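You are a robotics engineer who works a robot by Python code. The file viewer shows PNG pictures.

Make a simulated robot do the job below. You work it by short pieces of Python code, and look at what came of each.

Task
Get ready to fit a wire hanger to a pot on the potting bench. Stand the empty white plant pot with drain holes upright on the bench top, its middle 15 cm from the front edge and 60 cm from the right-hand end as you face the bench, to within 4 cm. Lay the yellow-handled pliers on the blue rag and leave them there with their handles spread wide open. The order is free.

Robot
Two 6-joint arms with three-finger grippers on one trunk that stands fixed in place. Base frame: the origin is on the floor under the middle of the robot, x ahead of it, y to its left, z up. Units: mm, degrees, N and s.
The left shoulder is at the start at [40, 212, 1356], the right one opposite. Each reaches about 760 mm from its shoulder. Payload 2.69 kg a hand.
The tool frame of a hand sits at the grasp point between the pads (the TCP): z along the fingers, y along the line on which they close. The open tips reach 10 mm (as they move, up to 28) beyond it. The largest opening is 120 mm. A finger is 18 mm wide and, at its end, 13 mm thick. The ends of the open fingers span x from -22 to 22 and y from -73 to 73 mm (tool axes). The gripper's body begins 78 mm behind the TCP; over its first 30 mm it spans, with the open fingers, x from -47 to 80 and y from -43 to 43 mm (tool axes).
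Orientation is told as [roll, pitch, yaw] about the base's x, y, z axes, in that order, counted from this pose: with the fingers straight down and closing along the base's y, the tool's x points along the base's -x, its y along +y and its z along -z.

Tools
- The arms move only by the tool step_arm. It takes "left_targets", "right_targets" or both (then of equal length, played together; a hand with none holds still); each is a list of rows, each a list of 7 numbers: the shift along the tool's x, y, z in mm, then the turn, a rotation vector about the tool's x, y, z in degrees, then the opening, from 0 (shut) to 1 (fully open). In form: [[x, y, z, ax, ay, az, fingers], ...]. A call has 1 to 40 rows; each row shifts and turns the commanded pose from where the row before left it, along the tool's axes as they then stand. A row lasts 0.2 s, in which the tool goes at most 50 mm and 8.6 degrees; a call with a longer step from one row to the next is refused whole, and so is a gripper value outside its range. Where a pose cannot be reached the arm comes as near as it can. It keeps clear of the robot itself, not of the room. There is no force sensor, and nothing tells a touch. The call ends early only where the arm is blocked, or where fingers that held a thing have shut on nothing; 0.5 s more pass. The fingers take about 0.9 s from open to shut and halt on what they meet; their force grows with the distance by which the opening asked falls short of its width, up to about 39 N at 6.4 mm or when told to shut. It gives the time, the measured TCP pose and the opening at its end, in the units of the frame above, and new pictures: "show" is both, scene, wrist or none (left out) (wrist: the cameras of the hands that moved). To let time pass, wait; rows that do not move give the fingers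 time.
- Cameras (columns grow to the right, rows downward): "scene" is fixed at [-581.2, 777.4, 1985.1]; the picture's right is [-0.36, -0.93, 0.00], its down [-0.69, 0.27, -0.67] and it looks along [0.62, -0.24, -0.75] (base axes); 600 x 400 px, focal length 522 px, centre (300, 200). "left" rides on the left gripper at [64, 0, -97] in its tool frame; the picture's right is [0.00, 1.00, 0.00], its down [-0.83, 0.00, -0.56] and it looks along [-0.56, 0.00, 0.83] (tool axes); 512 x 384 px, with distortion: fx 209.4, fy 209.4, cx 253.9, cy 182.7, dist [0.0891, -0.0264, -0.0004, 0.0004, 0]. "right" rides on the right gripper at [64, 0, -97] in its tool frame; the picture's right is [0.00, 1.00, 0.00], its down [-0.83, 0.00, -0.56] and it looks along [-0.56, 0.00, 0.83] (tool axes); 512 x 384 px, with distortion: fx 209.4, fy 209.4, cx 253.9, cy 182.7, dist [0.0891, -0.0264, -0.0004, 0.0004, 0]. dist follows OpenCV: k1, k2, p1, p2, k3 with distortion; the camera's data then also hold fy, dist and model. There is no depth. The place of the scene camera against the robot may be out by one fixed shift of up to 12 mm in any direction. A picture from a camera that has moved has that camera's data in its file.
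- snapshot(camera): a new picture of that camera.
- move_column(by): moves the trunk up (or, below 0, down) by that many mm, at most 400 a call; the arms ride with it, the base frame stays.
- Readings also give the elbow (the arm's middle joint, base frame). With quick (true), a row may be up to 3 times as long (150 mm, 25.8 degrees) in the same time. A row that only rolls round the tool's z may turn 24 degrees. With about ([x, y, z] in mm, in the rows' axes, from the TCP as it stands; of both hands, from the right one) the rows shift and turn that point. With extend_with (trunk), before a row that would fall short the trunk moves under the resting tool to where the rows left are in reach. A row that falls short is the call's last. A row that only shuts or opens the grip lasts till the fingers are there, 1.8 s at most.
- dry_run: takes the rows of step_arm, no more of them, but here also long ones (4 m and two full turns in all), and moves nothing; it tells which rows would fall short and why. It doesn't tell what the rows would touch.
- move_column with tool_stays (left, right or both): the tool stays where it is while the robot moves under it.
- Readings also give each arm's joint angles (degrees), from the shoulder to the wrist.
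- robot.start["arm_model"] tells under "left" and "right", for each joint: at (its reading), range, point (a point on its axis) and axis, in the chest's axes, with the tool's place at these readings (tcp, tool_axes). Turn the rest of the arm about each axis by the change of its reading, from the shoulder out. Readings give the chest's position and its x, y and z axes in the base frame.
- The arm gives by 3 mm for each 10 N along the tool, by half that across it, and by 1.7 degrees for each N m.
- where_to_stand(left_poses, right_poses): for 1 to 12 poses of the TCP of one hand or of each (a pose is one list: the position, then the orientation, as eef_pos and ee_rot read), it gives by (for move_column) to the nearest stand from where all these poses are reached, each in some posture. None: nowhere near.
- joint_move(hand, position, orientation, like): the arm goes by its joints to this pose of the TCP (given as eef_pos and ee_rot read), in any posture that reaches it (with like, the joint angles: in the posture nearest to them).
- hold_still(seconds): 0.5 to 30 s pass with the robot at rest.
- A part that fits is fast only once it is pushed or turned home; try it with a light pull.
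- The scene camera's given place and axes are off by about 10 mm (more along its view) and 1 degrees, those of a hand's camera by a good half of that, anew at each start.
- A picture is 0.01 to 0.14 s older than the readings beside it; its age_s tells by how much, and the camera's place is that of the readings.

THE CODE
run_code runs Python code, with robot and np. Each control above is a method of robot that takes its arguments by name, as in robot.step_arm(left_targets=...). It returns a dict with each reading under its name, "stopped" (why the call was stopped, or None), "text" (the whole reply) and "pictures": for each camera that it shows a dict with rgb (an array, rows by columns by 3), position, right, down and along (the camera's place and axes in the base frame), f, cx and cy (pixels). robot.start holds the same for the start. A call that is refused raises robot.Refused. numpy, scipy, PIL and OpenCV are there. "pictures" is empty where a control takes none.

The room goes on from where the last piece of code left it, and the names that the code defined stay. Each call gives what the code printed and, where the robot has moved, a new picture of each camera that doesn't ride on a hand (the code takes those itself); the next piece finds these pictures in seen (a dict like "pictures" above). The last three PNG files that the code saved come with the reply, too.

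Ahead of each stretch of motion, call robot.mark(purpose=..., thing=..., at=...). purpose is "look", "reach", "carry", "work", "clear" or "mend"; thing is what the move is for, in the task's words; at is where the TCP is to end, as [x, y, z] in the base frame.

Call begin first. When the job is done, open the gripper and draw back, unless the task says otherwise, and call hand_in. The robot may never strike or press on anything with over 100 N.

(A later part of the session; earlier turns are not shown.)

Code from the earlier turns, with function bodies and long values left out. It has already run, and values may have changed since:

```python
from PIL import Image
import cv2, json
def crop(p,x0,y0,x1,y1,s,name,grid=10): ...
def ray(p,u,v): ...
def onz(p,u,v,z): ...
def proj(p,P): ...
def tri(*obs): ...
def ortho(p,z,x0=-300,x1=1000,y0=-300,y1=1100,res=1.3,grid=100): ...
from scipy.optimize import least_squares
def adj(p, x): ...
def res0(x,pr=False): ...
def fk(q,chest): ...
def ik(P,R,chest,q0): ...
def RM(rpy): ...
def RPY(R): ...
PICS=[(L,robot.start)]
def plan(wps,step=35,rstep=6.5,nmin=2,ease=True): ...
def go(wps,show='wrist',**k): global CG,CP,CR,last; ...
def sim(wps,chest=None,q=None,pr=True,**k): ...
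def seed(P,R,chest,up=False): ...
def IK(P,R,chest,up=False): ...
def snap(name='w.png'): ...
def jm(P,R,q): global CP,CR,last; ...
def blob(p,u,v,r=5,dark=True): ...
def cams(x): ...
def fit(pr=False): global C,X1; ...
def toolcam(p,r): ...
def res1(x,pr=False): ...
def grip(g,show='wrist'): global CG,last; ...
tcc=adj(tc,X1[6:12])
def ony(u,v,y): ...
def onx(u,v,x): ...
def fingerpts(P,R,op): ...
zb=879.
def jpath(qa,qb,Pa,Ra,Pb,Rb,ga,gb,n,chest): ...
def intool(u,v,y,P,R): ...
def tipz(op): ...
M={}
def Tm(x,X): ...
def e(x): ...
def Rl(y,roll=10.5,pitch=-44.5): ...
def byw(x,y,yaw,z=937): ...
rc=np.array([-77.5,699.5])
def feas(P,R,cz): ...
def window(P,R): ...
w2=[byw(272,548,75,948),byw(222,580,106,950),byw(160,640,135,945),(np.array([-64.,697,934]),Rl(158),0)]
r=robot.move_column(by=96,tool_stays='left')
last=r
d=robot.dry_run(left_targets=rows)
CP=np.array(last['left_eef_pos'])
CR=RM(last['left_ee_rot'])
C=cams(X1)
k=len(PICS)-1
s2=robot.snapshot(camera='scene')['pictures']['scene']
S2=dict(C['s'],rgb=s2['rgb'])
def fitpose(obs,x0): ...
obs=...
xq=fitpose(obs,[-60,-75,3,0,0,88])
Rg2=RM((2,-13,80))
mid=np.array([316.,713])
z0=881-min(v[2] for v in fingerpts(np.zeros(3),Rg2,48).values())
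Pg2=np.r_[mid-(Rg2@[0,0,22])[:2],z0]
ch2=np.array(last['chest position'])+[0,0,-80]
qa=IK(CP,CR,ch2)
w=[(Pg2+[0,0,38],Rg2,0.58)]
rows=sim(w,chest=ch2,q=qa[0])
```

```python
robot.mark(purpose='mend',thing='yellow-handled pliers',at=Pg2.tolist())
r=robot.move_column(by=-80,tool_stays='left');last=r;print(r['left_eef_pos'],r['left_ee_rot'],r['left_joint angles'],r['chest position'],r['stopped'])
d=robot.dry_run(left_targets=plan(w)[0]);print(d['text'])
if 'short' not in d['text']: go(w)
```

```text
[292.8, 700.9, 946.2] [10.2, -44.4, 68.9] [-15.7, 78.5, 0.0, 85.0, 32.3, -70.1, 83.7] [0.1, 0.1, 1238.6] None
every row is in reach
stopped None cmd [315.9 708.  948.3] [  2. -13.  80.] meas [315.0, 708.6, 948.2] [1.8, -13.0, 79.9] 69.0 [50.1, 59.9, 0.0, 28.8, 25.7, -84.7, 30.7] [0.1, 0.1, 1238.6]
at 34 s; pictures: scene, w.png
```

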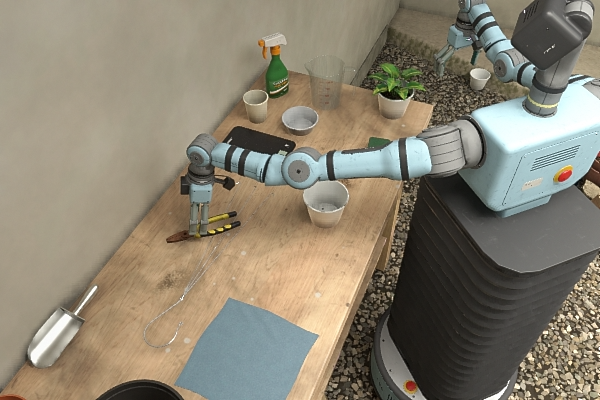

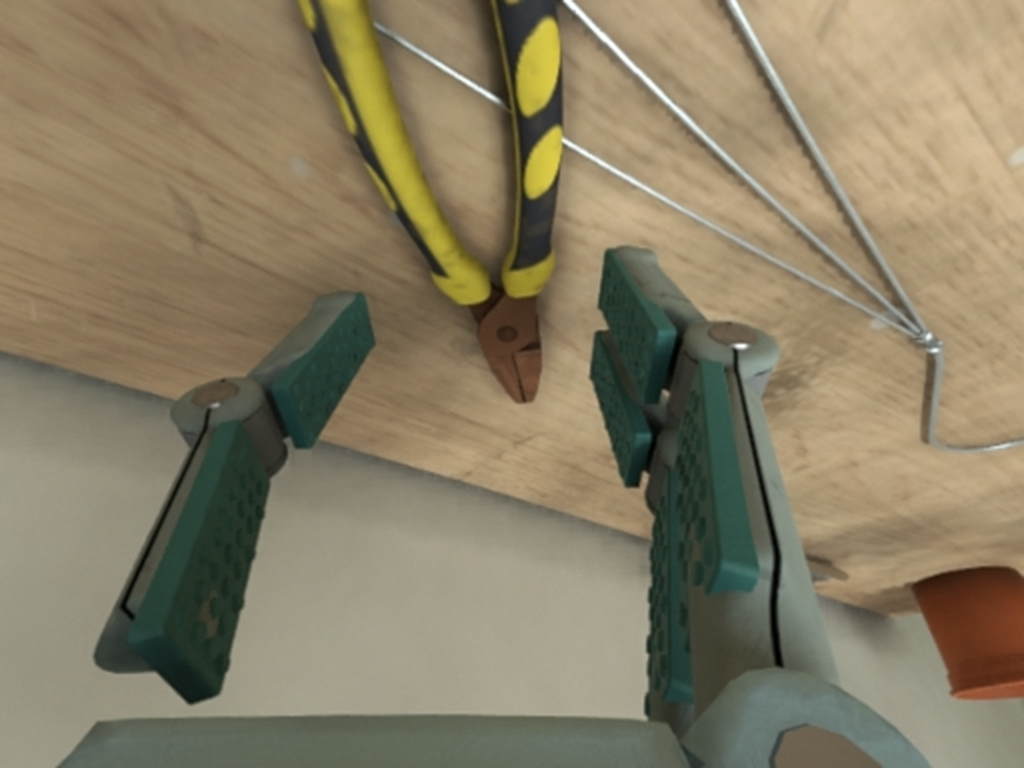

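```python
C=cams(X1);k=len(PICS)-1
print('pivot',tri((C[k],253.7,166.5),(C[16],225.5,132)),'o3',tri((C[k],266,99),(C[16],215.5,88.5)),'o2',tri((C[k],264,58),(C[16],197,56)),'knot',tri((C[k],464,171),(C[16],458,93)),'spot',tri((C[k],149,83),(C[16],71,76.5)))
def foot(im,P,R,op,x1,y1,res,col):
    z=tipz(op);h=op/2
    for xa,xb,ya,yb in((-9,9,-h,-h-13),(4,22,h,h+13),(-22,-4,h,h+13)):
        pts=[P+R@np.array([x,y,z]) for x,y in((xa,ya),(xb,ya),(xb,yb),(xa,yb))]
        cv2.polylines(im,[np.array([[(y1-v[1])/res,(x1-v[0])/res] for v in pts]).astype(np.int32)],True,col,1)
ims=[ortho(C[k],z,240,390,640,810,0.28,20) for z in (888,883.5)]
for im in ims: foot(im,Pg2,Rg2,69,390,810,.28,(0,0,255));foot(im,Pg2,Rg2,46,390,810,.28,(0,255,255))
Image.fromarray(np.hstack(ims)).save('a.png')
```

```text
pivot (array([314.4, 752.4, 889.5]), [0.4, 0.4]) o3 (array([295.7, 693.2, 894. ]), [0.3, 0.3]) o2 (array([293.7, 670.9, 894.3]), [0.4, 0.4]) knot (array([126.3, 807.2, 879.7]), [0.3, 0.3]) spot (array([370.2, 677.5, 876.6]), [0.5, 0.5])
at 34 s; pictures: a.png
```

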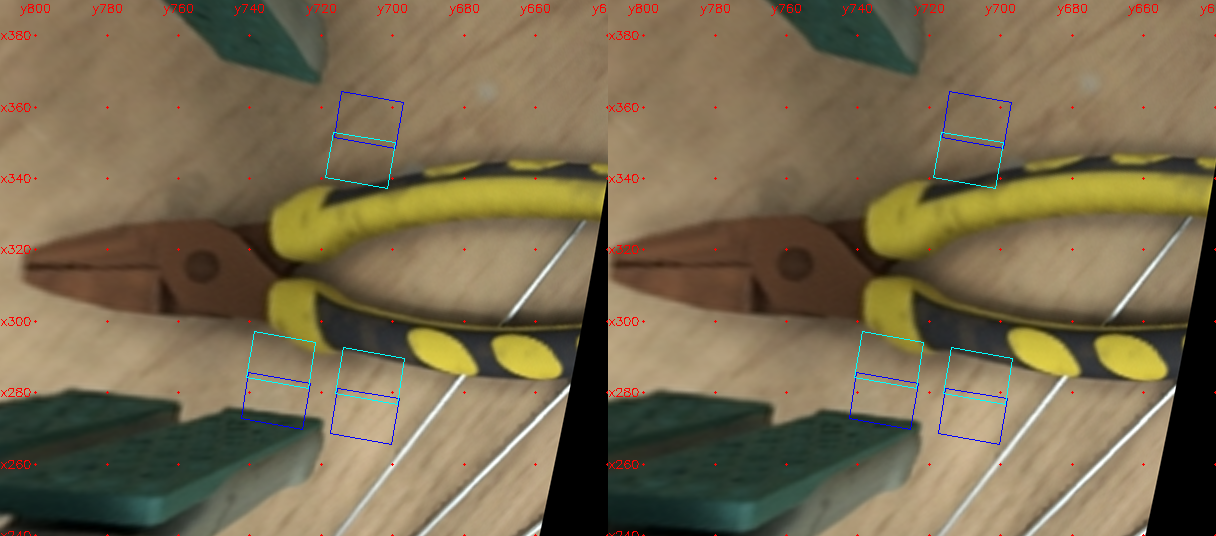

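```python
r=robot.move_column(by=-40);last=r;CP=CP+[0,0,-40];print(r['left_eef_pos'],r['left_ee_rot'],r['left_joint angles'],r['chest position'],r['stopped'])
print(fingerpts(np.array(r['left_eef_pos']),RM(r['left_ee_rot']),48))
p=snap()
if 908<r['left_eef_pos'][2]<910.8:
    r=robot.step_arm(left_targets=[[0,0,0,0,0,0,0.47],[0,0,0,0,0,0,0.0]],show='wrist');last=r;CG=0
    print(r['left_opening'],r['left_eef_pos'],r['left_ee_rot']);PICS.append((r['pictures']['left'],r))
    Image.fromarray(r['pictures']['left']['rgb']).resize((1024,768),Image.LANCZOS).save('g.png')
```

```text
[315.6, 709.3, 908.8] [2.1, -13.1, 80.0] [50.3, 59.9, 0.0, 29.0, 25.3, -85.1, 30.8] [0.4, 1.0, 1196.6] None
{'s_pad': array([337.8, 702.6, 880.7]), 's_back': array([350.6, 700.5, 880.3]), 'd_pad': array([288.3, 698.1, 879.5]), 'd2_pad': array([292.7, 723. , 885.4]), 'd_far': array([282.9, 742.5, 889.9]), 'body': array([344.2, 607.6, 965.1])}
49.5 [315.1, 707.6, 910.3] [2.2, -12.9, 79.8]
at 37 s; pictures: scene, w.png, g.png
```

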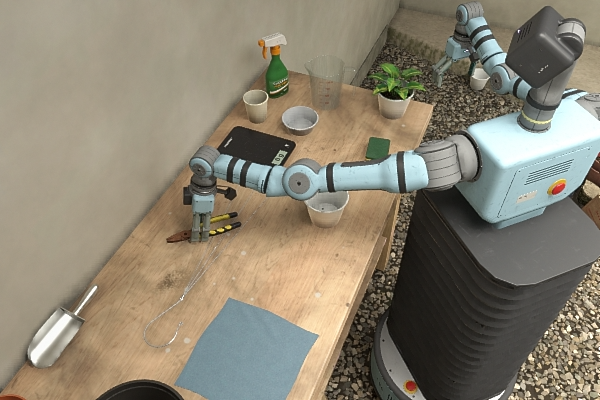

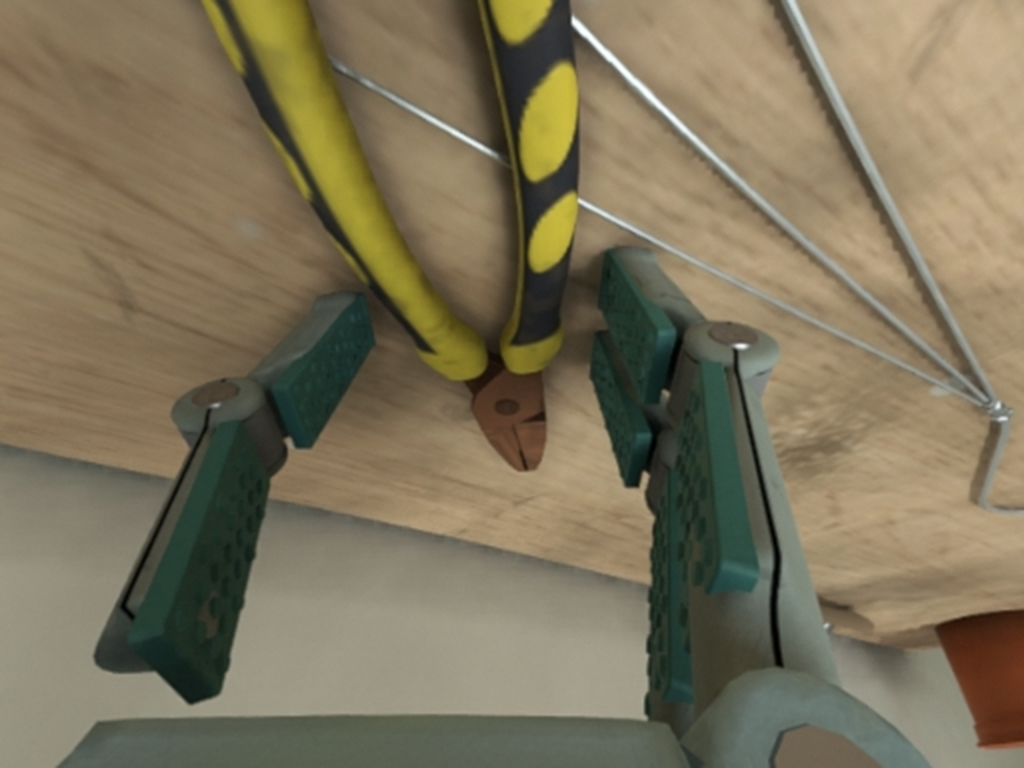

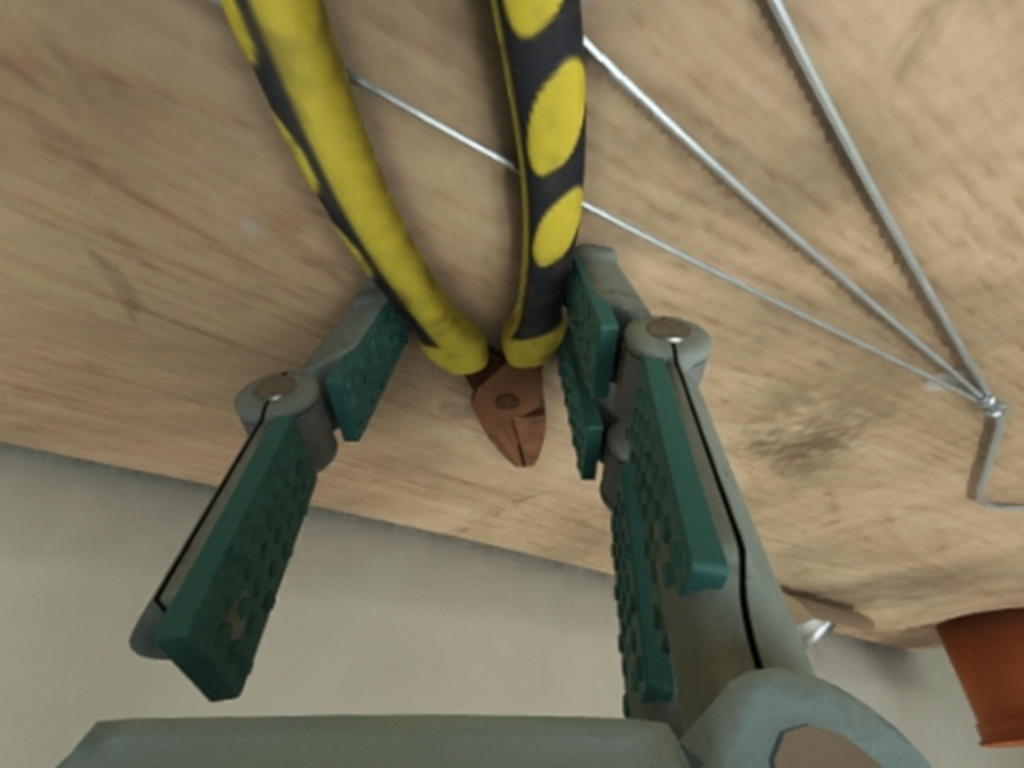

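```python
robot.mark(purpose='carry',thing='yellow-handled pliers',at=[-78,695,913])
r=robot.move_column(by=36);last=r;CP=CP+[0,0,36];print(r['left_eef_pos'],r['left_ee_rot'],r['left_opening'],r['chest position'],r['stopped'])
p=snap()
def R2(y): return RM((2,-13,y))
for al,off,lat in [(155,45,0),(162,45,0),(170,45,0),(170,45,6),(174,45,8)]:
    a=np.array([np.cos(np.radians(al)),np.sin(np.radians(al))]);piv=rc+off*a+[0,-lat]
    Pt=np.r_[piv-43*a,913];Ps=np.r_[piv-120*a,883]
    print(al,off,lat,'place',Pt,window(Pt,R2(al-9)),'spread',[(th,ro,window(Ps-26*RM((ro,-th,al))[:,2],RM((ro,-th,al)))) for th,ro in((0,0),(6,0),(10,0))])
```

```text
[317.4, 709.9, 942.8] [1.9, -12.9, 79.9] 49.5 [1.6, 1.5, 1232.7] None
155 45 0 place [-79.3 700.3 913. ] (1344, 1368) spread [(0, 0, (1358, 1396)), (6, 0, (1364, 1416)), (10, 0, (1364, 1426))]
162 45 0 place [-79.4 700.1 913. ] (1338, 1358) spread [(0, 0, (1348, 1382)), (6, 0, (1352, 1398)), (10, 0, (1352, 1406))]
170 45 0 place [-79.5 699.8 913. ] (1328, 1346) spread [(0, 0, (1336, 1364)), (6, 0, (1336, 1374)), (10, 0, (1334, 1378))]
170 45 6 place [-79.5 693.8 913. ] (1336, 1358) spread [(0, 0, (1342, 1376)), (6, 0, (1342, 1386)), (10, 0, (1340, 1388))]
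174 45 8 place [-79.5 691.7 913. ] (1334, 1356) spread [(0, 0, (1338, 1370)), (6, 0, (1336, 1376)), (10, 0, (1332, 1378))]
at 38 s; pictures: scene, w.png
```

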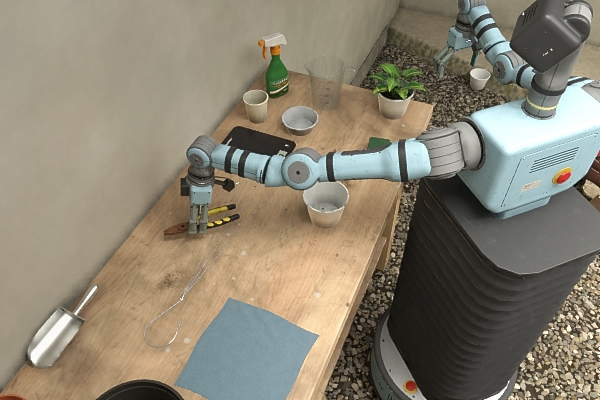

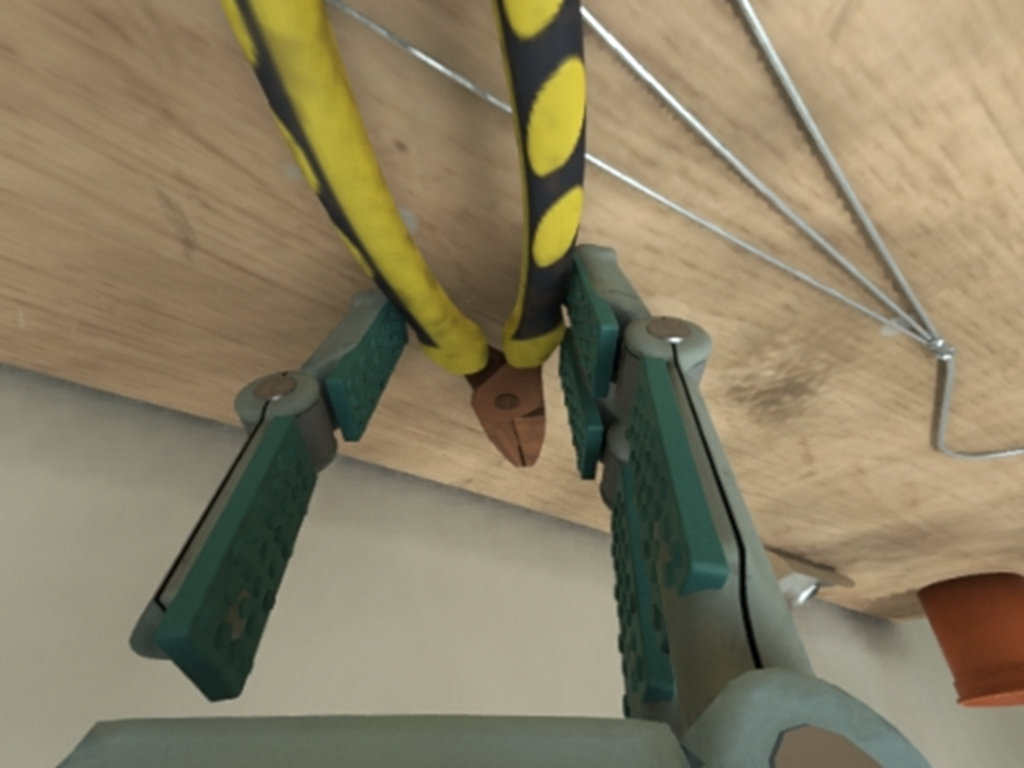

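```python
def byw2(x,y,yaw,z):
    R=R2(yaw);v=220.4*R[:,2];return (np.array([x+40+v[0],y+212+v[1],z]),R,0)
wa=[byw2(258,398,92,944)]
wb=[byw2(200,426,105,944),byw2(120,456,122,942),byw2(30,472,141,937),(np.array([-79.5,694,929]),R2(161),0)]
d=robot.dry_run(left_targets=plan(wa,step=14,rstep=4)[0]);print(d['text'])
ch3=np.array([0.5,0.7,1357]);sim(wa,step=14,rstep=4)
for P,R,_ in wa+wb: print(P,*IK(P,R,ch3))
if 'short' not in d['text']:
    go(wa,step=14,rstep=4,show=None)
    r=robot.move_column(by=float(round(1356.5-last['chest position'][2])),tool_stays='left');last=r;print(r['left_eef_pos'],r['left_ee_rot'],r['left_opening'],r['chest position'],r['stopped'])
    d=robot.dry_run(left_targets=plan(wb,step=20,rstep=4.5)[0]);print(d['text'])
    if r['left_opening']>48.5 and 'short' not in d['text']: go(wb,step=20,rstep=4.5)
    else: snap()
```

```text
every row is in reach
1 [311.7 700.6 944.3] [ 40.3  62.1   0.   39.7  33.3 -88.9  38.1] 0.0 elb [ 151.3  472.3 1146. ] wr [ 312.4  650.4 1158.9]
2 [305.6 689.7 944.2] [ 31.9  64.4   0.   48.4  39.9 -91.2  46.5] 0.0 elb [ 131.7  477.7 1140. ] wr [ 308.6  639.5 1158.8]
3 [298.9 677.6 944.1] [ 24.   67.1   0.   56.   46.3 -92.3  55.3] 0.0 elb [ 112.9  483.4 1140.1] wr [ 304.4  627.7 1158.7]
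4 [292.7 666.7 944. ] [ 17.3  69.8   0.   61.9  51.8 -92.2  63.1] 0.0 elb [  97.9  488.5 1144.7] wr [ 300.7  617.1 1158.7]
5 [288.6 659.3 944. ] [ 12.9  71.9   0.   65.5  55.5 -91.6  68.3] 0.0 elb [  88.7  491.9 1150.2] wr [ 298.1  610.  1158.6]
[288.6 659.3 944. ] [ 19.7  55.4   0.   44.6  39.4 -76.3  58.2] 0.0 514 [ 122.5  453.9 1209.9] [ 298.1  610.  1158.6]
[219.7 683.9 944. ] [  4.4  63.4   0.   47.1  53.6 -72.6  70. ] 0.0 510 [  78.   474.5 1228.3] [ 240.1  638.  1158.6]
[127.2 705.9 942. ] [-19.6  71.9   0.   45.9  76.7 -62.9  81.3] 0.0 512 [  35.9  491.1 1262. ] [ 160.1  668.  1156.6]
[ 26.7 709.2 937. ] [-47.4  76.    0.   43.4 105.9 -51.5  87.2] 0.0 515 [   7.   497.  1288.9] [  70.1  684.  1151.6]
[-79.5 694.  929. ] [-58.5  70.    0.   35.9 122.8 -50.   87.7] 0.0 523 [ -30.5  488.1 1281.3] [ -30.1  685.2 1143.6]
stopped None cmd [288.6 659.3 944. ] [  2. -13.  92.] meas [288.5, 661.2, 941.6] [1.8, -13.0, 92.1] 49.5 [14.2, 71.3, 0.0, 64.5, 54.4, -91.7, 67.3] [0.7, 0.4, 1232.4]
[289.0, 661.5, 941.5] [1.7, -12.9, 92.2] 49.5 [1.1, 1.2, 1356.3] None
every row is in reach
stopped None cmd [-79.5 694.  929. ] [  2. -13. 161.] meas [-79.1, 695.9, 929.4] [2.3, -12.9, 161.1] 49.5 [-56.5, 69.8, 0.0, 34.1, 121.7, -51.6, 87.0] [0.8, 1.2, 1356.2]
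at 47 s; pictures: scene, w.png
```

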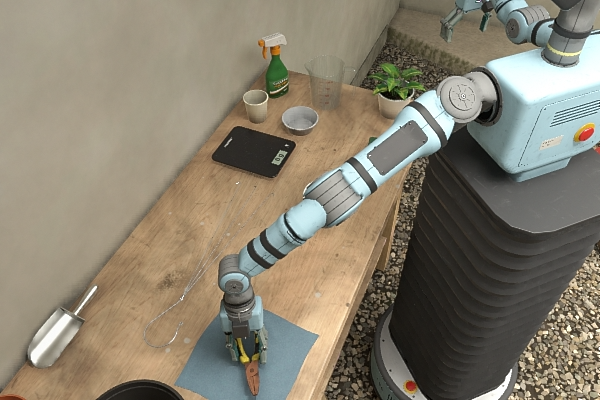

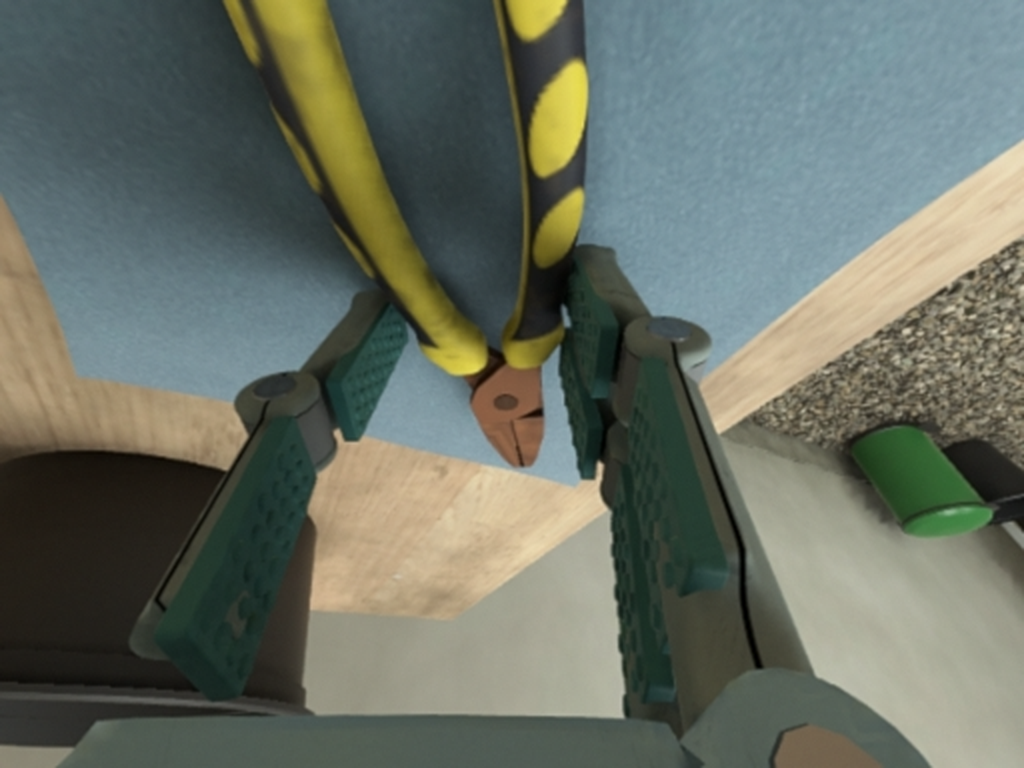

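```python
C=cams(X1);k=len(PICS)-1
print(tri((C[k],39,188),(C['s'],174,385)),onz(C[k],39,188,881),onz(C[k],290,243.5,881))
w=[(CP+[0,-1.5,-16.3],CR,0)]
d=robot.dry_run(left_targets=plan(w,step=7)[0]);print(d['text'])
if 'short' not in d['text']:
    go(w,step=7)
    if last['left_eef_pos'][2]<915.5:
        robot.mark(purpose='clear',thing='yellow-handled pliers',at=(CP+[0,0,25]).tolist())
        grip(0.56)
```

```text
(array([-73.8, 865.8, 880.9]), [1.6, 1.6]) [-74.6 863.7 881. ] [-252.5  694.5  881. ]
every row is in reach
stopped None cmd [-79.5 692.5 912.7] [  2. -13. 161.] meas [-79.3, 694.9, 913.0] [2.3, -12.9, 161.1] 49.5 [-44.3, 65.9, 0.0, 26.6, 111.1, -54.9, 85.0] [0.4, 1.7, 1356.7]
grip None 66.8 [-78.3, 694.8, 914.3] [2.3, -12.9, 161.1]
at 49 s; pictures: scene, w.png, g.png
```

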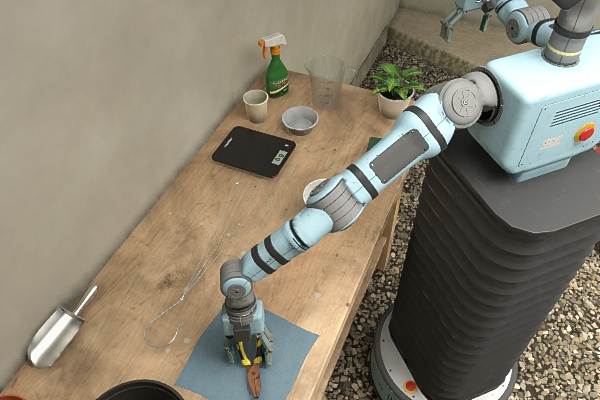

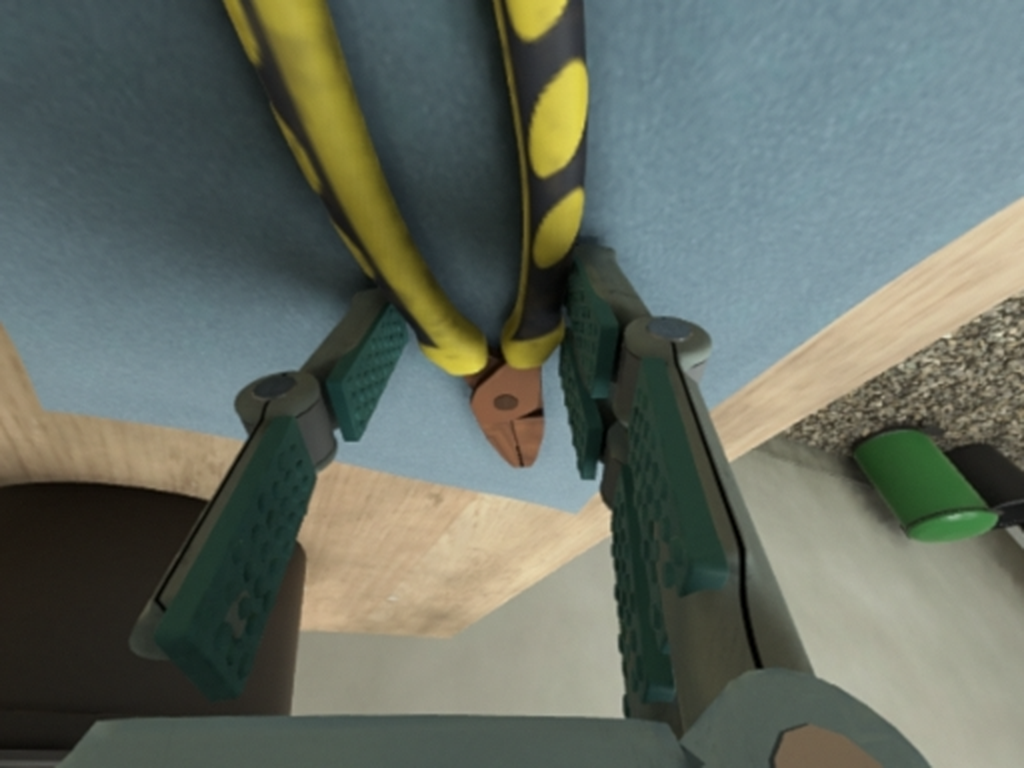

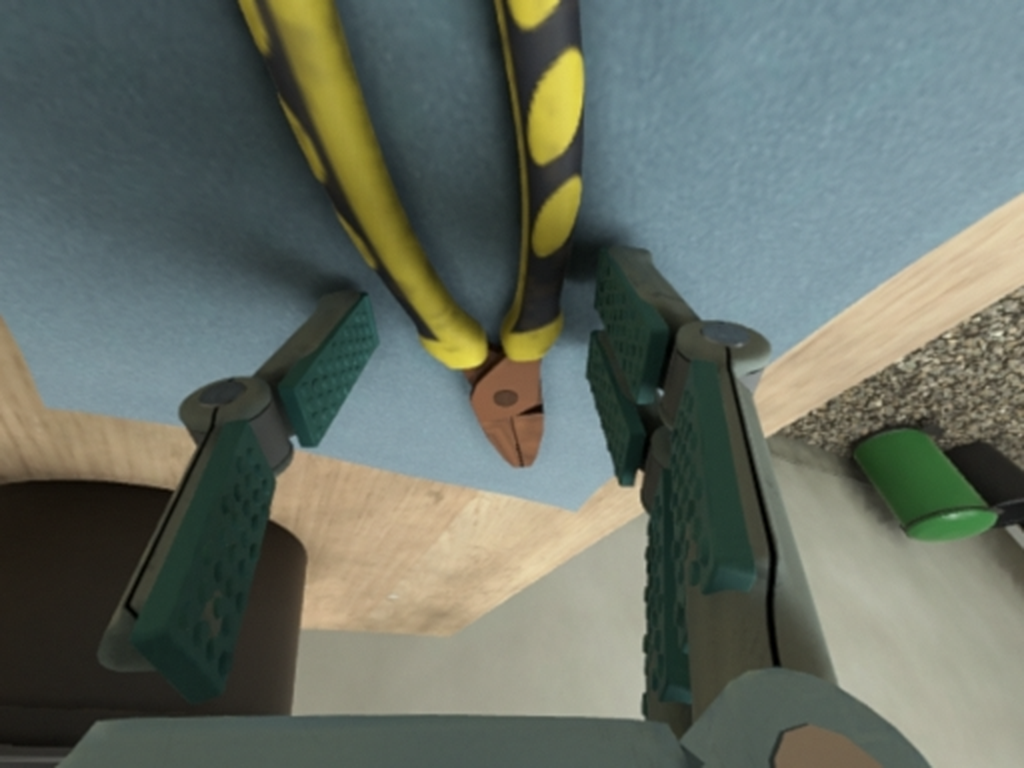

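```python
C=cams(X1);k=len(PICS)-1;print(last['trunk travel left (down, up)'])
S2=dict(C['s'],rgb=seen['scene']['rgb'])
obs=[('pivot',C[k],(252.7,199),1),('tip',C[k],(260.5,233),1),('o3',C[k],(271.5,128.5),1.5),('o2',C[k],(271.5,82.5),1.5),('o1',C[k],(263,15),2),('bn',C[k],(218.5,169),2),('bf',C[k],(257,165),2)]
xr=fitpose(obs,[-440,-70,2,0,0,168])
for nme in ('pivot','tip','h1','h2','bf','bn','o1'): print(nme,Tm(xr,M[nme]))
ims=[ortho(c,888.5,-270,110,520,880,0.6,40) for c in (C[k],S2)]
Image.fromarray(np.hstack(ims)).save('a.png')
Image.fromarray(ortho(C[k],888.5,-190,10,640,750,0.22,10)).save('b.png')
```

```text
[-484.0, 14.0]
[-442.7  -76.3   -5.1    3.4   -2.4  167.9] 1.3995975464500248
pivot [-122.2  698.4  888.9]
tip [-171.1  706.1  890.9]
h1 [ 24.6 695.9 877.6]
h2 [ 16.7 651.9 880.1]
bf [-92.5 685.4 887. ]
bn [-87.9 709.1 887. ]
o1 [-23.4 657.8 887.8]
at 49 s; pictures: a.png, b.png
```

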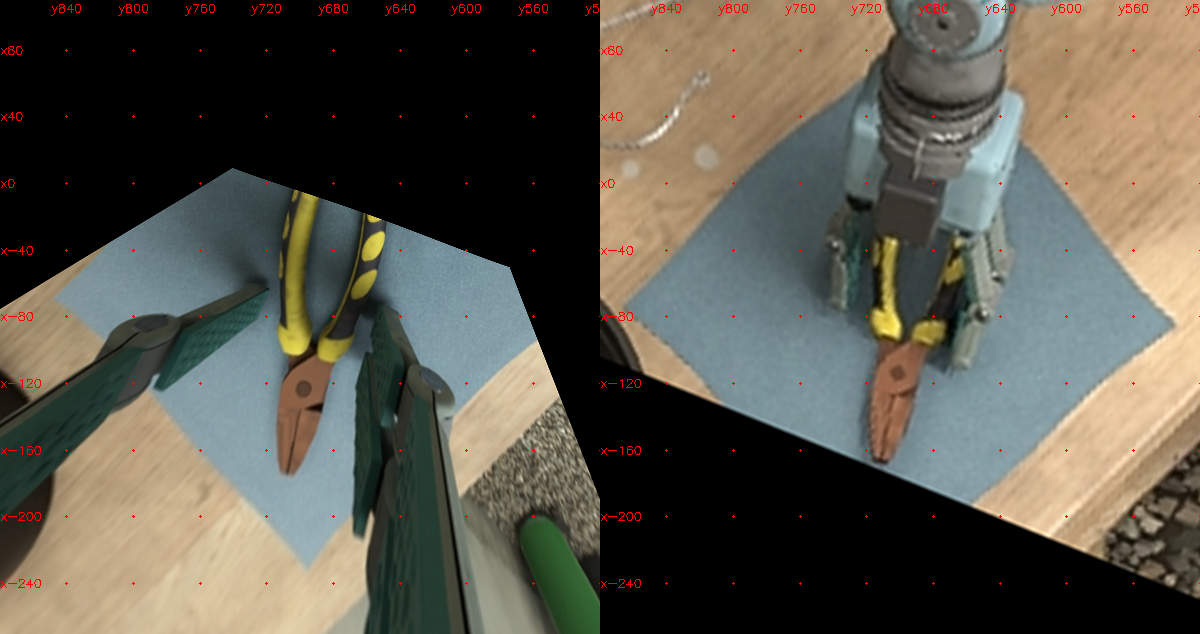

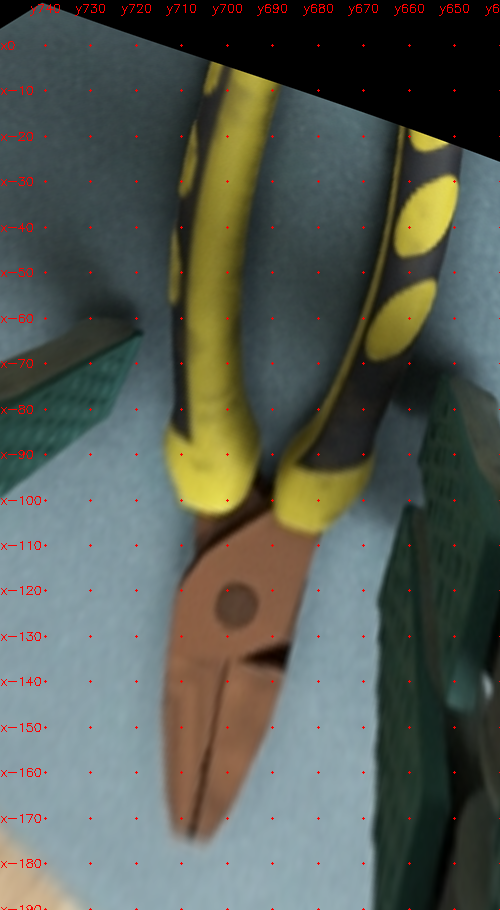

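```python
piv=np.array([-122.5,698.2]);al=168.8;a=np.array([np.cos(np.radians(al)),np.sin(np.radians(al))])
bias=np.array(last['left_eef_pos'])-CP;print('bias',bias);bias=np.array([0.6,2.1,0.8])
Rs=RM((0,-3,al));Ps=np.r_[piv-92*a,883.5]-25.3*Rs[:,2]-bias;print(Ps)
chh=np.array(last['chest position'])
w=[(CP+[0,0,18],CR,0.56),((CP+Ps)/2*[1,1,0]+[0,0,930],RM((1,-8,165)),0.25),(Ps+[0,0,18],Rs,0)]
rows=sim(w+[(Ps,Rs,0),(Ps+[-14,10,0],Rs,0)],step=14,rstep=4)
print(robot.dry_run(left_targets=rows)['text'])
```

```text
bias [1.2 2.3 1.6]
[-31.6 678.  908. ]
1 [-79.5 692.5 922. ] [-53.6  68.4   0.   33.4 118.1 -51.5  87.6] 0.0 elb [ -30.6  484.1 1270.7] wr [ -30.1  683.7 1136.6]
2 [-79.5 692.5 930.3] [-60.2  70.6   0.   37.  124.3 -49.3  87.9] 0.0 elb [ -30.8  488.1 1284.8] wr [ -30.1  683.7 1144.9]
3 [-74.7 691.  930.6] [-61.3  70.9   0.   37.3 127.9 -49.   87.2] 0.0 elb [ -31.   488.5 1286.8] wr [ -31.7  684.  1146.7]
4 [-60.  686.6 930.2] [-64.8  72.4   0.   40.3 134.  -47.1  88.1] 0.0 elb [ -28.3  491.1 1294.4] wr [ -26.2  681.8 1147.9]
5 [-45.4 682.2 929.3] [-66.   73.3   0.   41.9 138.3 -46.2  88.5] 1.2 elb [ -25.9  492.3 1297.5] wr [ -21.2  680.4 1147.8]
6 [-32.5 678.3 927. ] [-66.   73.4   0.   42.8 141.4 -45.5  88.8] 2.2 elb [ -25.1  492.6 1297.9] wr [ -18.1  678.7 1145.8]
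7 [-31.6 678.  917.1] [-62.   71.4   0.   41.8 137.3 -45.5  90. ] 0.0 elb [ -29.6  489.4 1288.8] wr [ -20.2  675.8 1137.2]
8 [-31.7 678.1 908. ] [-55.1  68.7   0.   38.1 130.  -48.   90.8] 0.0 elb [ -31.3  484.8 1273.6] wr [ -20.3  675.9 1128.1]
9 [-37.9 682.5 908. ] [-50.7  67.2   0.   33.2 127.4 -50.9  88.3] 0.0 elb [ -30.2  481.9 1263.9] wr [ -26.5  680.3 1128.1]
10 [-45.6 688.  908. ] [-42.8  65.3   0.   24.4 122.8 -55.6  83.9] 0.0 elb [ -23.   477.8 1248.3] wr [ -34.2  685.8 1128.1]
every row is in reach
at 49 s; pictures: scene
```

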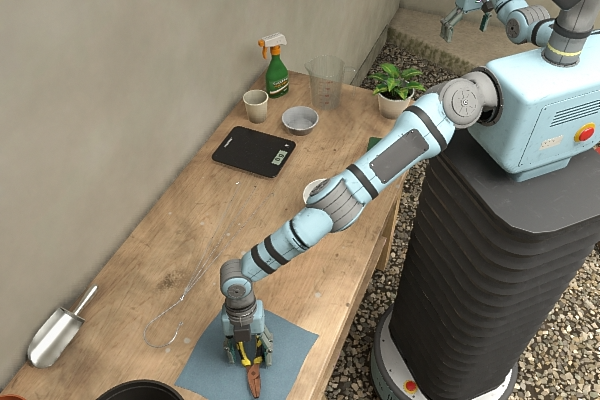

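```python
r=robot.move_column(by=7);last=r;CP=CP+[0,0,7];print(r['left_eef_pos'],r['chest position'])
robot.mark(purpose='reach',thing='handles of the yellow-handled pliers',at=(Ps+bias).tolist())
w=[(np.r_[CP[:2],933],CR,0.56),((CP+Ps)/2*[1,1,0]+[0,0,933],RM((1,-8,165)),0.2),(Ps+[0,0,19],Rs,0)]
d=robot.dry_run(left_targets=plan(w,step=11,rstep=4)[0]);print(d['text'])
if 'short' not in d['text']: go(w,step=11,rstep=4)
p=snap();print(PICS[-1][1].get('left_opening'))
```

```text
[-79.2, 694.5, 919.4] [0.6, 0.2, 1364.1]
every row is in reach
stopped None cmd [-31.6 678.  927. ] [  0.   -3.  168.8] meas [-30.5, 680.4, 927.2] [0.0, -3.0, 168.8] 0.0 [-64.3, 72.4, 0.0, 42.6, 140.2, -44.8, 89.3] [0.7, 0.5, 1364.0]
None
at 52 s; pictures: scene, w.png
```

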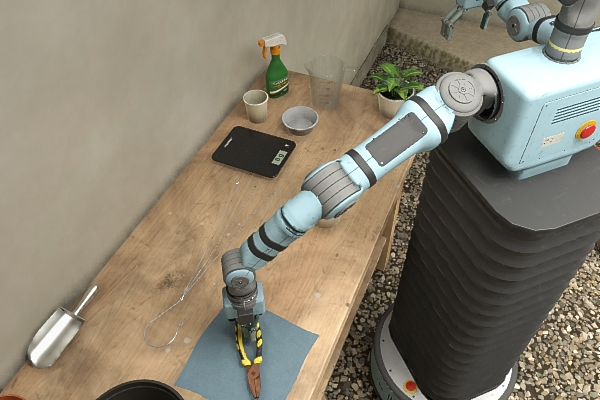

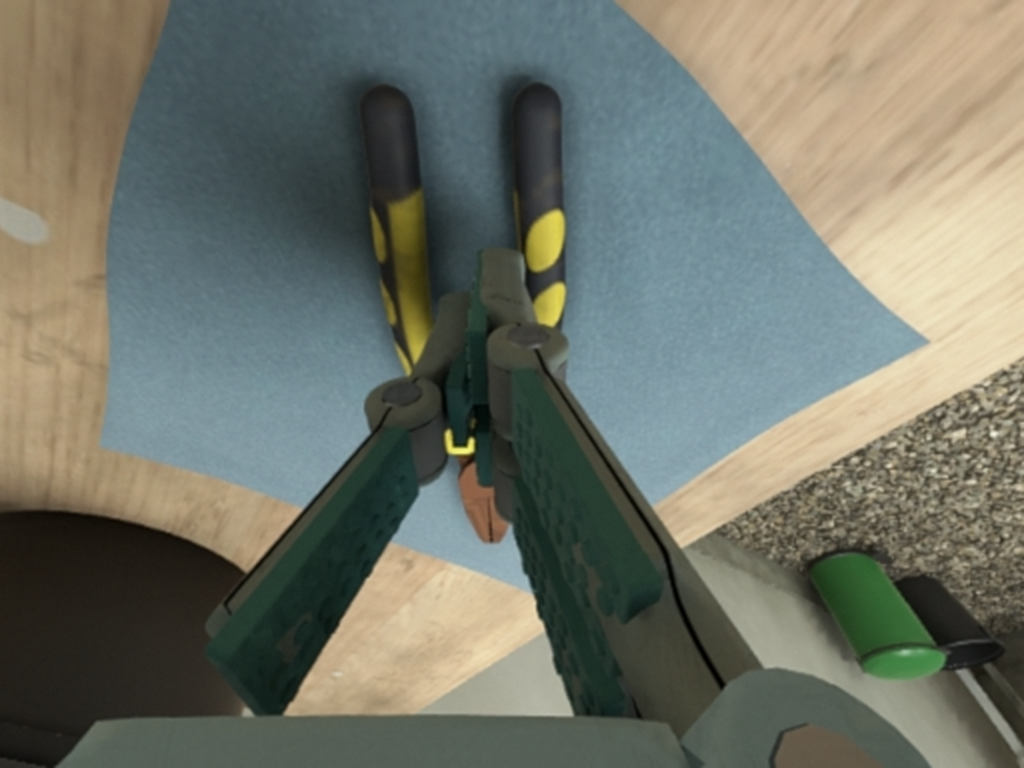

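```python
def wcam(p,P,R):
    q=dict(tcc,rgb=p['rgb']);q['position']=np.array(P)+R@tcc['position']
    for k_ in('right','down','along'):q[k_]=R@tcc[k_]
    return q
Pm=np.array(last['left_eef_pos']);Rm=RM(last['left_ee_rot']);cw=wcam(p,Pm,Rm)
print('pair tip',onx(240,126,22),onx(261.5,127,22),'single',onx(219.5,149,9))
im=ortho(cw,886,-110,40,630,730,0.18,10);foot(im,Pm-[0,0,19],Rm,0,40,730,.18,(255,0,0));Image.fromarray(im).save('a.png')
for v in (60,90,120,150):
    g=p['rgb'][v].astype(int);print(v,[ (u,tuple(g[u])) for u in range(203,221,2)]) if False else None
for q in [(208,60),(211,92),(214,125),(216.5,160),(256.5,60),(256.5,92),(259.5,125)]:
    X=onz(cw,*q,886);print(q,Rm.T@(X-Pm))
```

```text
pair tip [22.   0.6 22.5] [22.  12.3 20.8] single [  9.  -11.8  21.4]
(208, 60) [ 50.8 -15.5  38.6]
(211, 92) [ 35.6 -16.3  39.4]
(214, 125) [ 16.4 -17.2  40.4]
(216.5, 160) [ -9.  -18.9  41.7]
(256.5, 60) [50.7  9.6 38.6]
(256.5, 92) [35.5  9.6 39.4]
(259.5, 125) [16.3 11.4 40.4]
at 52 s; pictures: a.png
```

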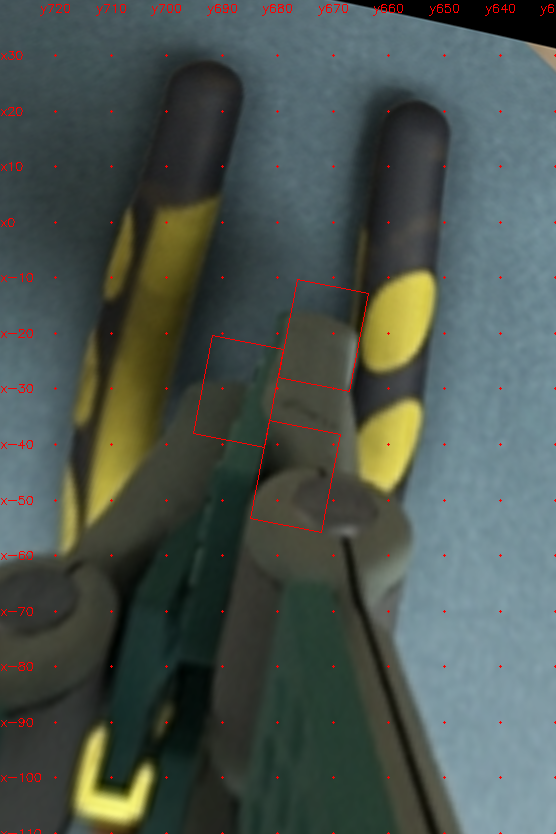

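```python
Pi=CP-3*Rs[:,1];Pi[2]=907.8
robot.mark(purpose='work',thing='handles of the yellow-handled pliers',at=(Pi+bias).tolist())
w=[(Pi+[0,0,14],Rs,0),(Pi,Rs,0)]
d=robot.dry_run(left_targets=plan(w,step=6)[0]);print(d['text'])
if 'short' not in d['text']:
    go(w,step=6);Image.fromarray(PICS[-1][0]['rgb']).resize((1024,768),Image.LANCZOS).save('a.png')
    if last['left_eef_pos'][2]<910.2:
        go([(Pi+[0,0,2.2],Rs,0.14),(Pi+[0,0,2.4]+np.r_[3*a,0],Rs,0.28)],nmin=5,ease=False)
```

```text
every row is in reach
stopped None cmd [-31.  680.9 907.8] [  0.   -3.  168.8] meas [-29.8, 682.4, 909.0] [0.1, -3.0, 168.8] 0.0 [-46.1, 66.3, 0.0, 31.4, 122.9, -52.1, 89.3] [0.6, 0.1, 1364.0]
stopped None cmd [-33.9 681.5 910.2] [  0.   -3.  168.8] meas [-33.5, 682.4, 909.9] [-0.1, -2.6, 168.9] 33.3 [-47.7, 66.6, 0.0, 31.7, 125.0, -51.8, 88.5] [0.8, 0.3, 1363.9]
at 54 s; pictures: scene, a.png, w.png
```

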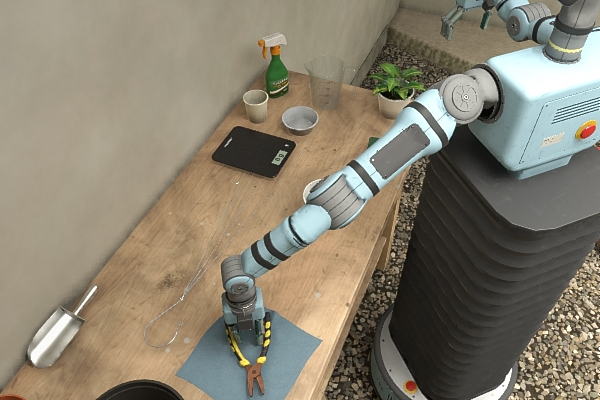

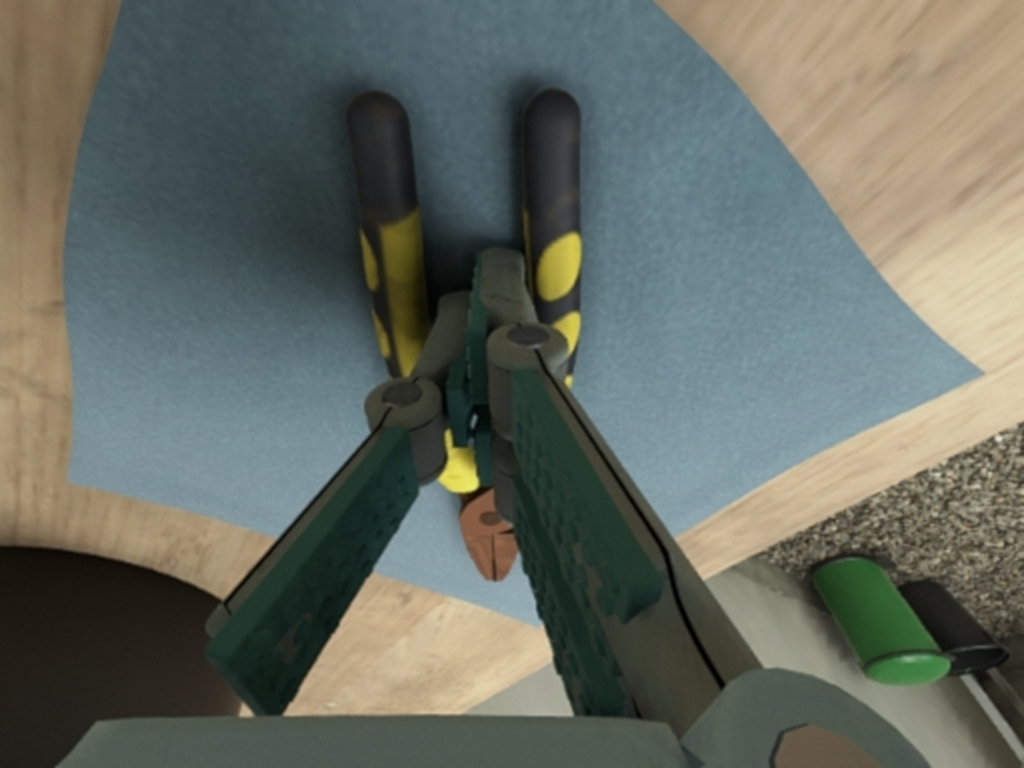

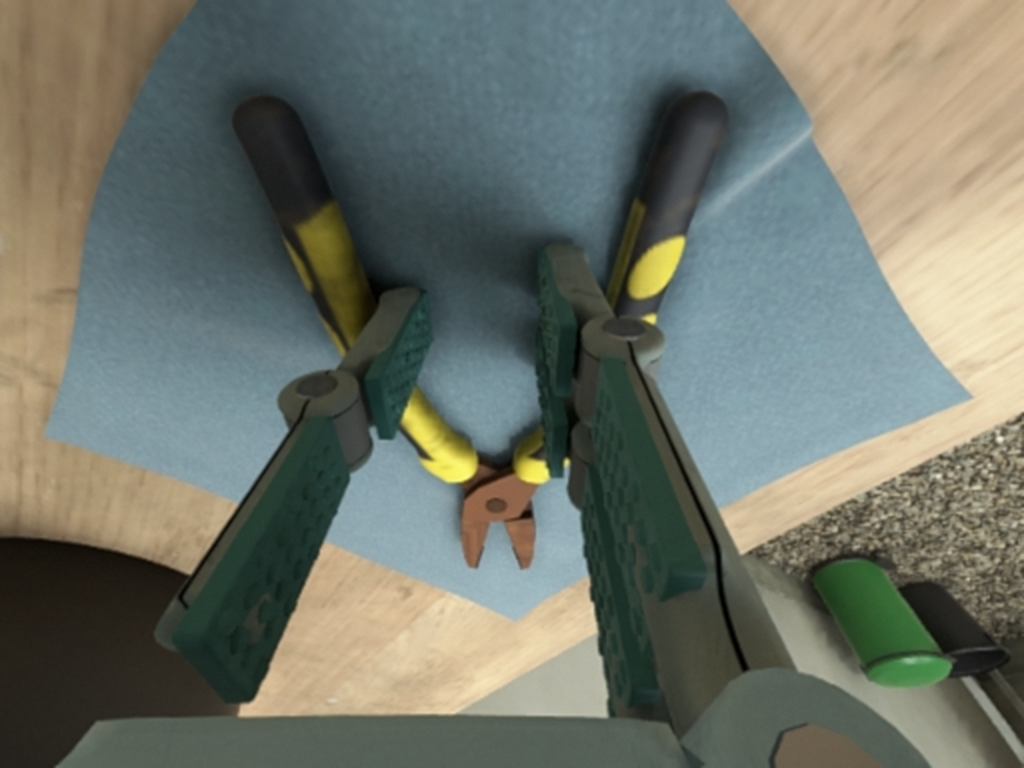

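```python
def cur(i=-1):
    p,r=PICS[i];r=r if 'left_eef_pos' in r else last
    return wcam(p,r['left_eef_pos'],RM(r['left_ee_rot']))
c0_,c1_=cur(-2),cur(-1)
print('before',[onz(c0_,*q,881) for q in [(34.5,241.5),(492.5,187)]])
print('after',[onz(c1_,*q,881) for q in [(23,217.5),(486.5,198.5),(258,310)]])
def ang(c,pv,e1,e2):
    P=onz(c,*pv,891);A_=onz(c,*e1,887)-P;B_=onz(c,*e2,887)-P
    a1,a2=[np.degrees(np.arctan2(v[1],v[0])) for v in (A_,B_)];print('pivot',P,'ends',A_+P,B_+P,'sep',np.linalg.norm(A_-B_).round(1),'angle',round(a1-a2,1),'axis',round((a1+a2)/2,1))
ang(c0_,(245,259.5),(188,55),(276.5,54));ang(c1_,(248,253),(132,58),(350,56))
ims=[ortho(c,881,-280,120,500,900,0.62,40) for c in (c0_,c1_)]
for im in ims:
    cv2.polylines(im,[np.array([[(900-y)/.62,(120-x)/.62] for x,y in [(92,694.5),(-82,532.5),(-252.5,694.5),(-74,865)]]).astype(np.int32)],True,(255,255,0),1)
Image.fromarray(np.hstack(ims)).save('a.png')
crop(seen['scene'],160,280,340,400,6,'b.png',0)
```

```text
before [array([-76. , 868.6, 881. ]), array([-85.8, 530.2, 881. ])]
after [array([-54.6, 856. , 881. ]), array([-99.3, 529.6, 881. ]), array([-245.2,  713.9,  881. ])]
pivot [-123.9  701.9  891. ] ends [ 26.1 691.7 887. ] [ 18.8 654.  887. ] sep 38.4 angle 14.6 axis -11.2
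pivot [-119.5  697.4  891. ] ends [ 25.9 716.8 887. ] [  7.5 623.2 887. ] sep 95.5 angle 37.9 axis -11.3
at 54 s; pictures: a.png, b.png
```

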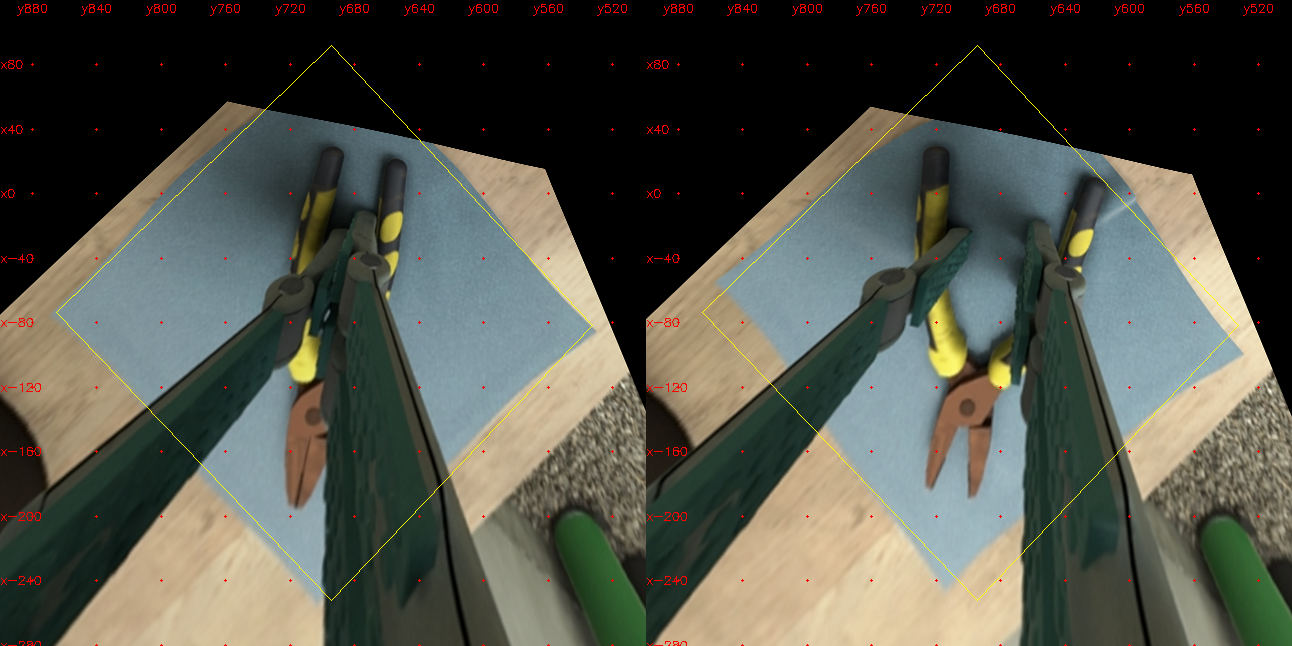

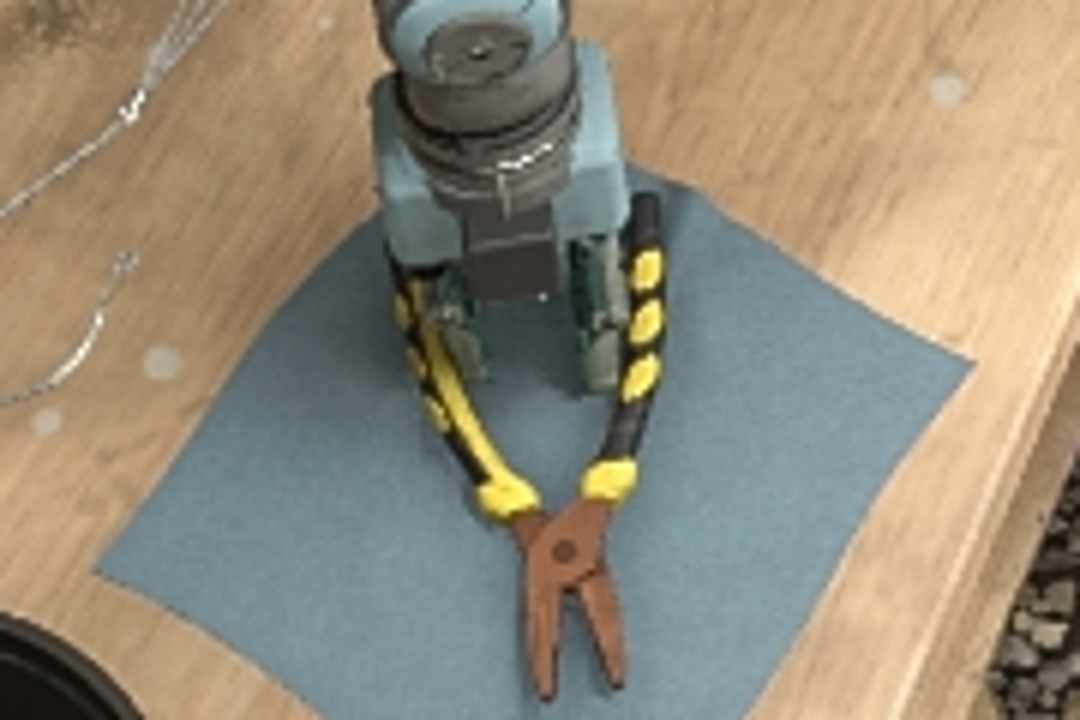

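```python
P0=CP.copy()
go([(P0+[0,0,2],Rs,0.32),(P0+[0,1.5,2]+np.r_[4*a,0],Rs,0.46)],nmin=5,ease=False)
```

```text
stopped None cmd [-37.8 683.8 912.2] [  0.   -3.  168.8] meas [-36.4, 686.1, 911.4] [0.0, -3.1, 168.8] 55.2 [-46.5, 66.3, 0.0, 29.8, 124.1, -52.7, 87.5] [0.9, 0.2, 1364.0]
at 56 s; pictures: scene, w.png
```

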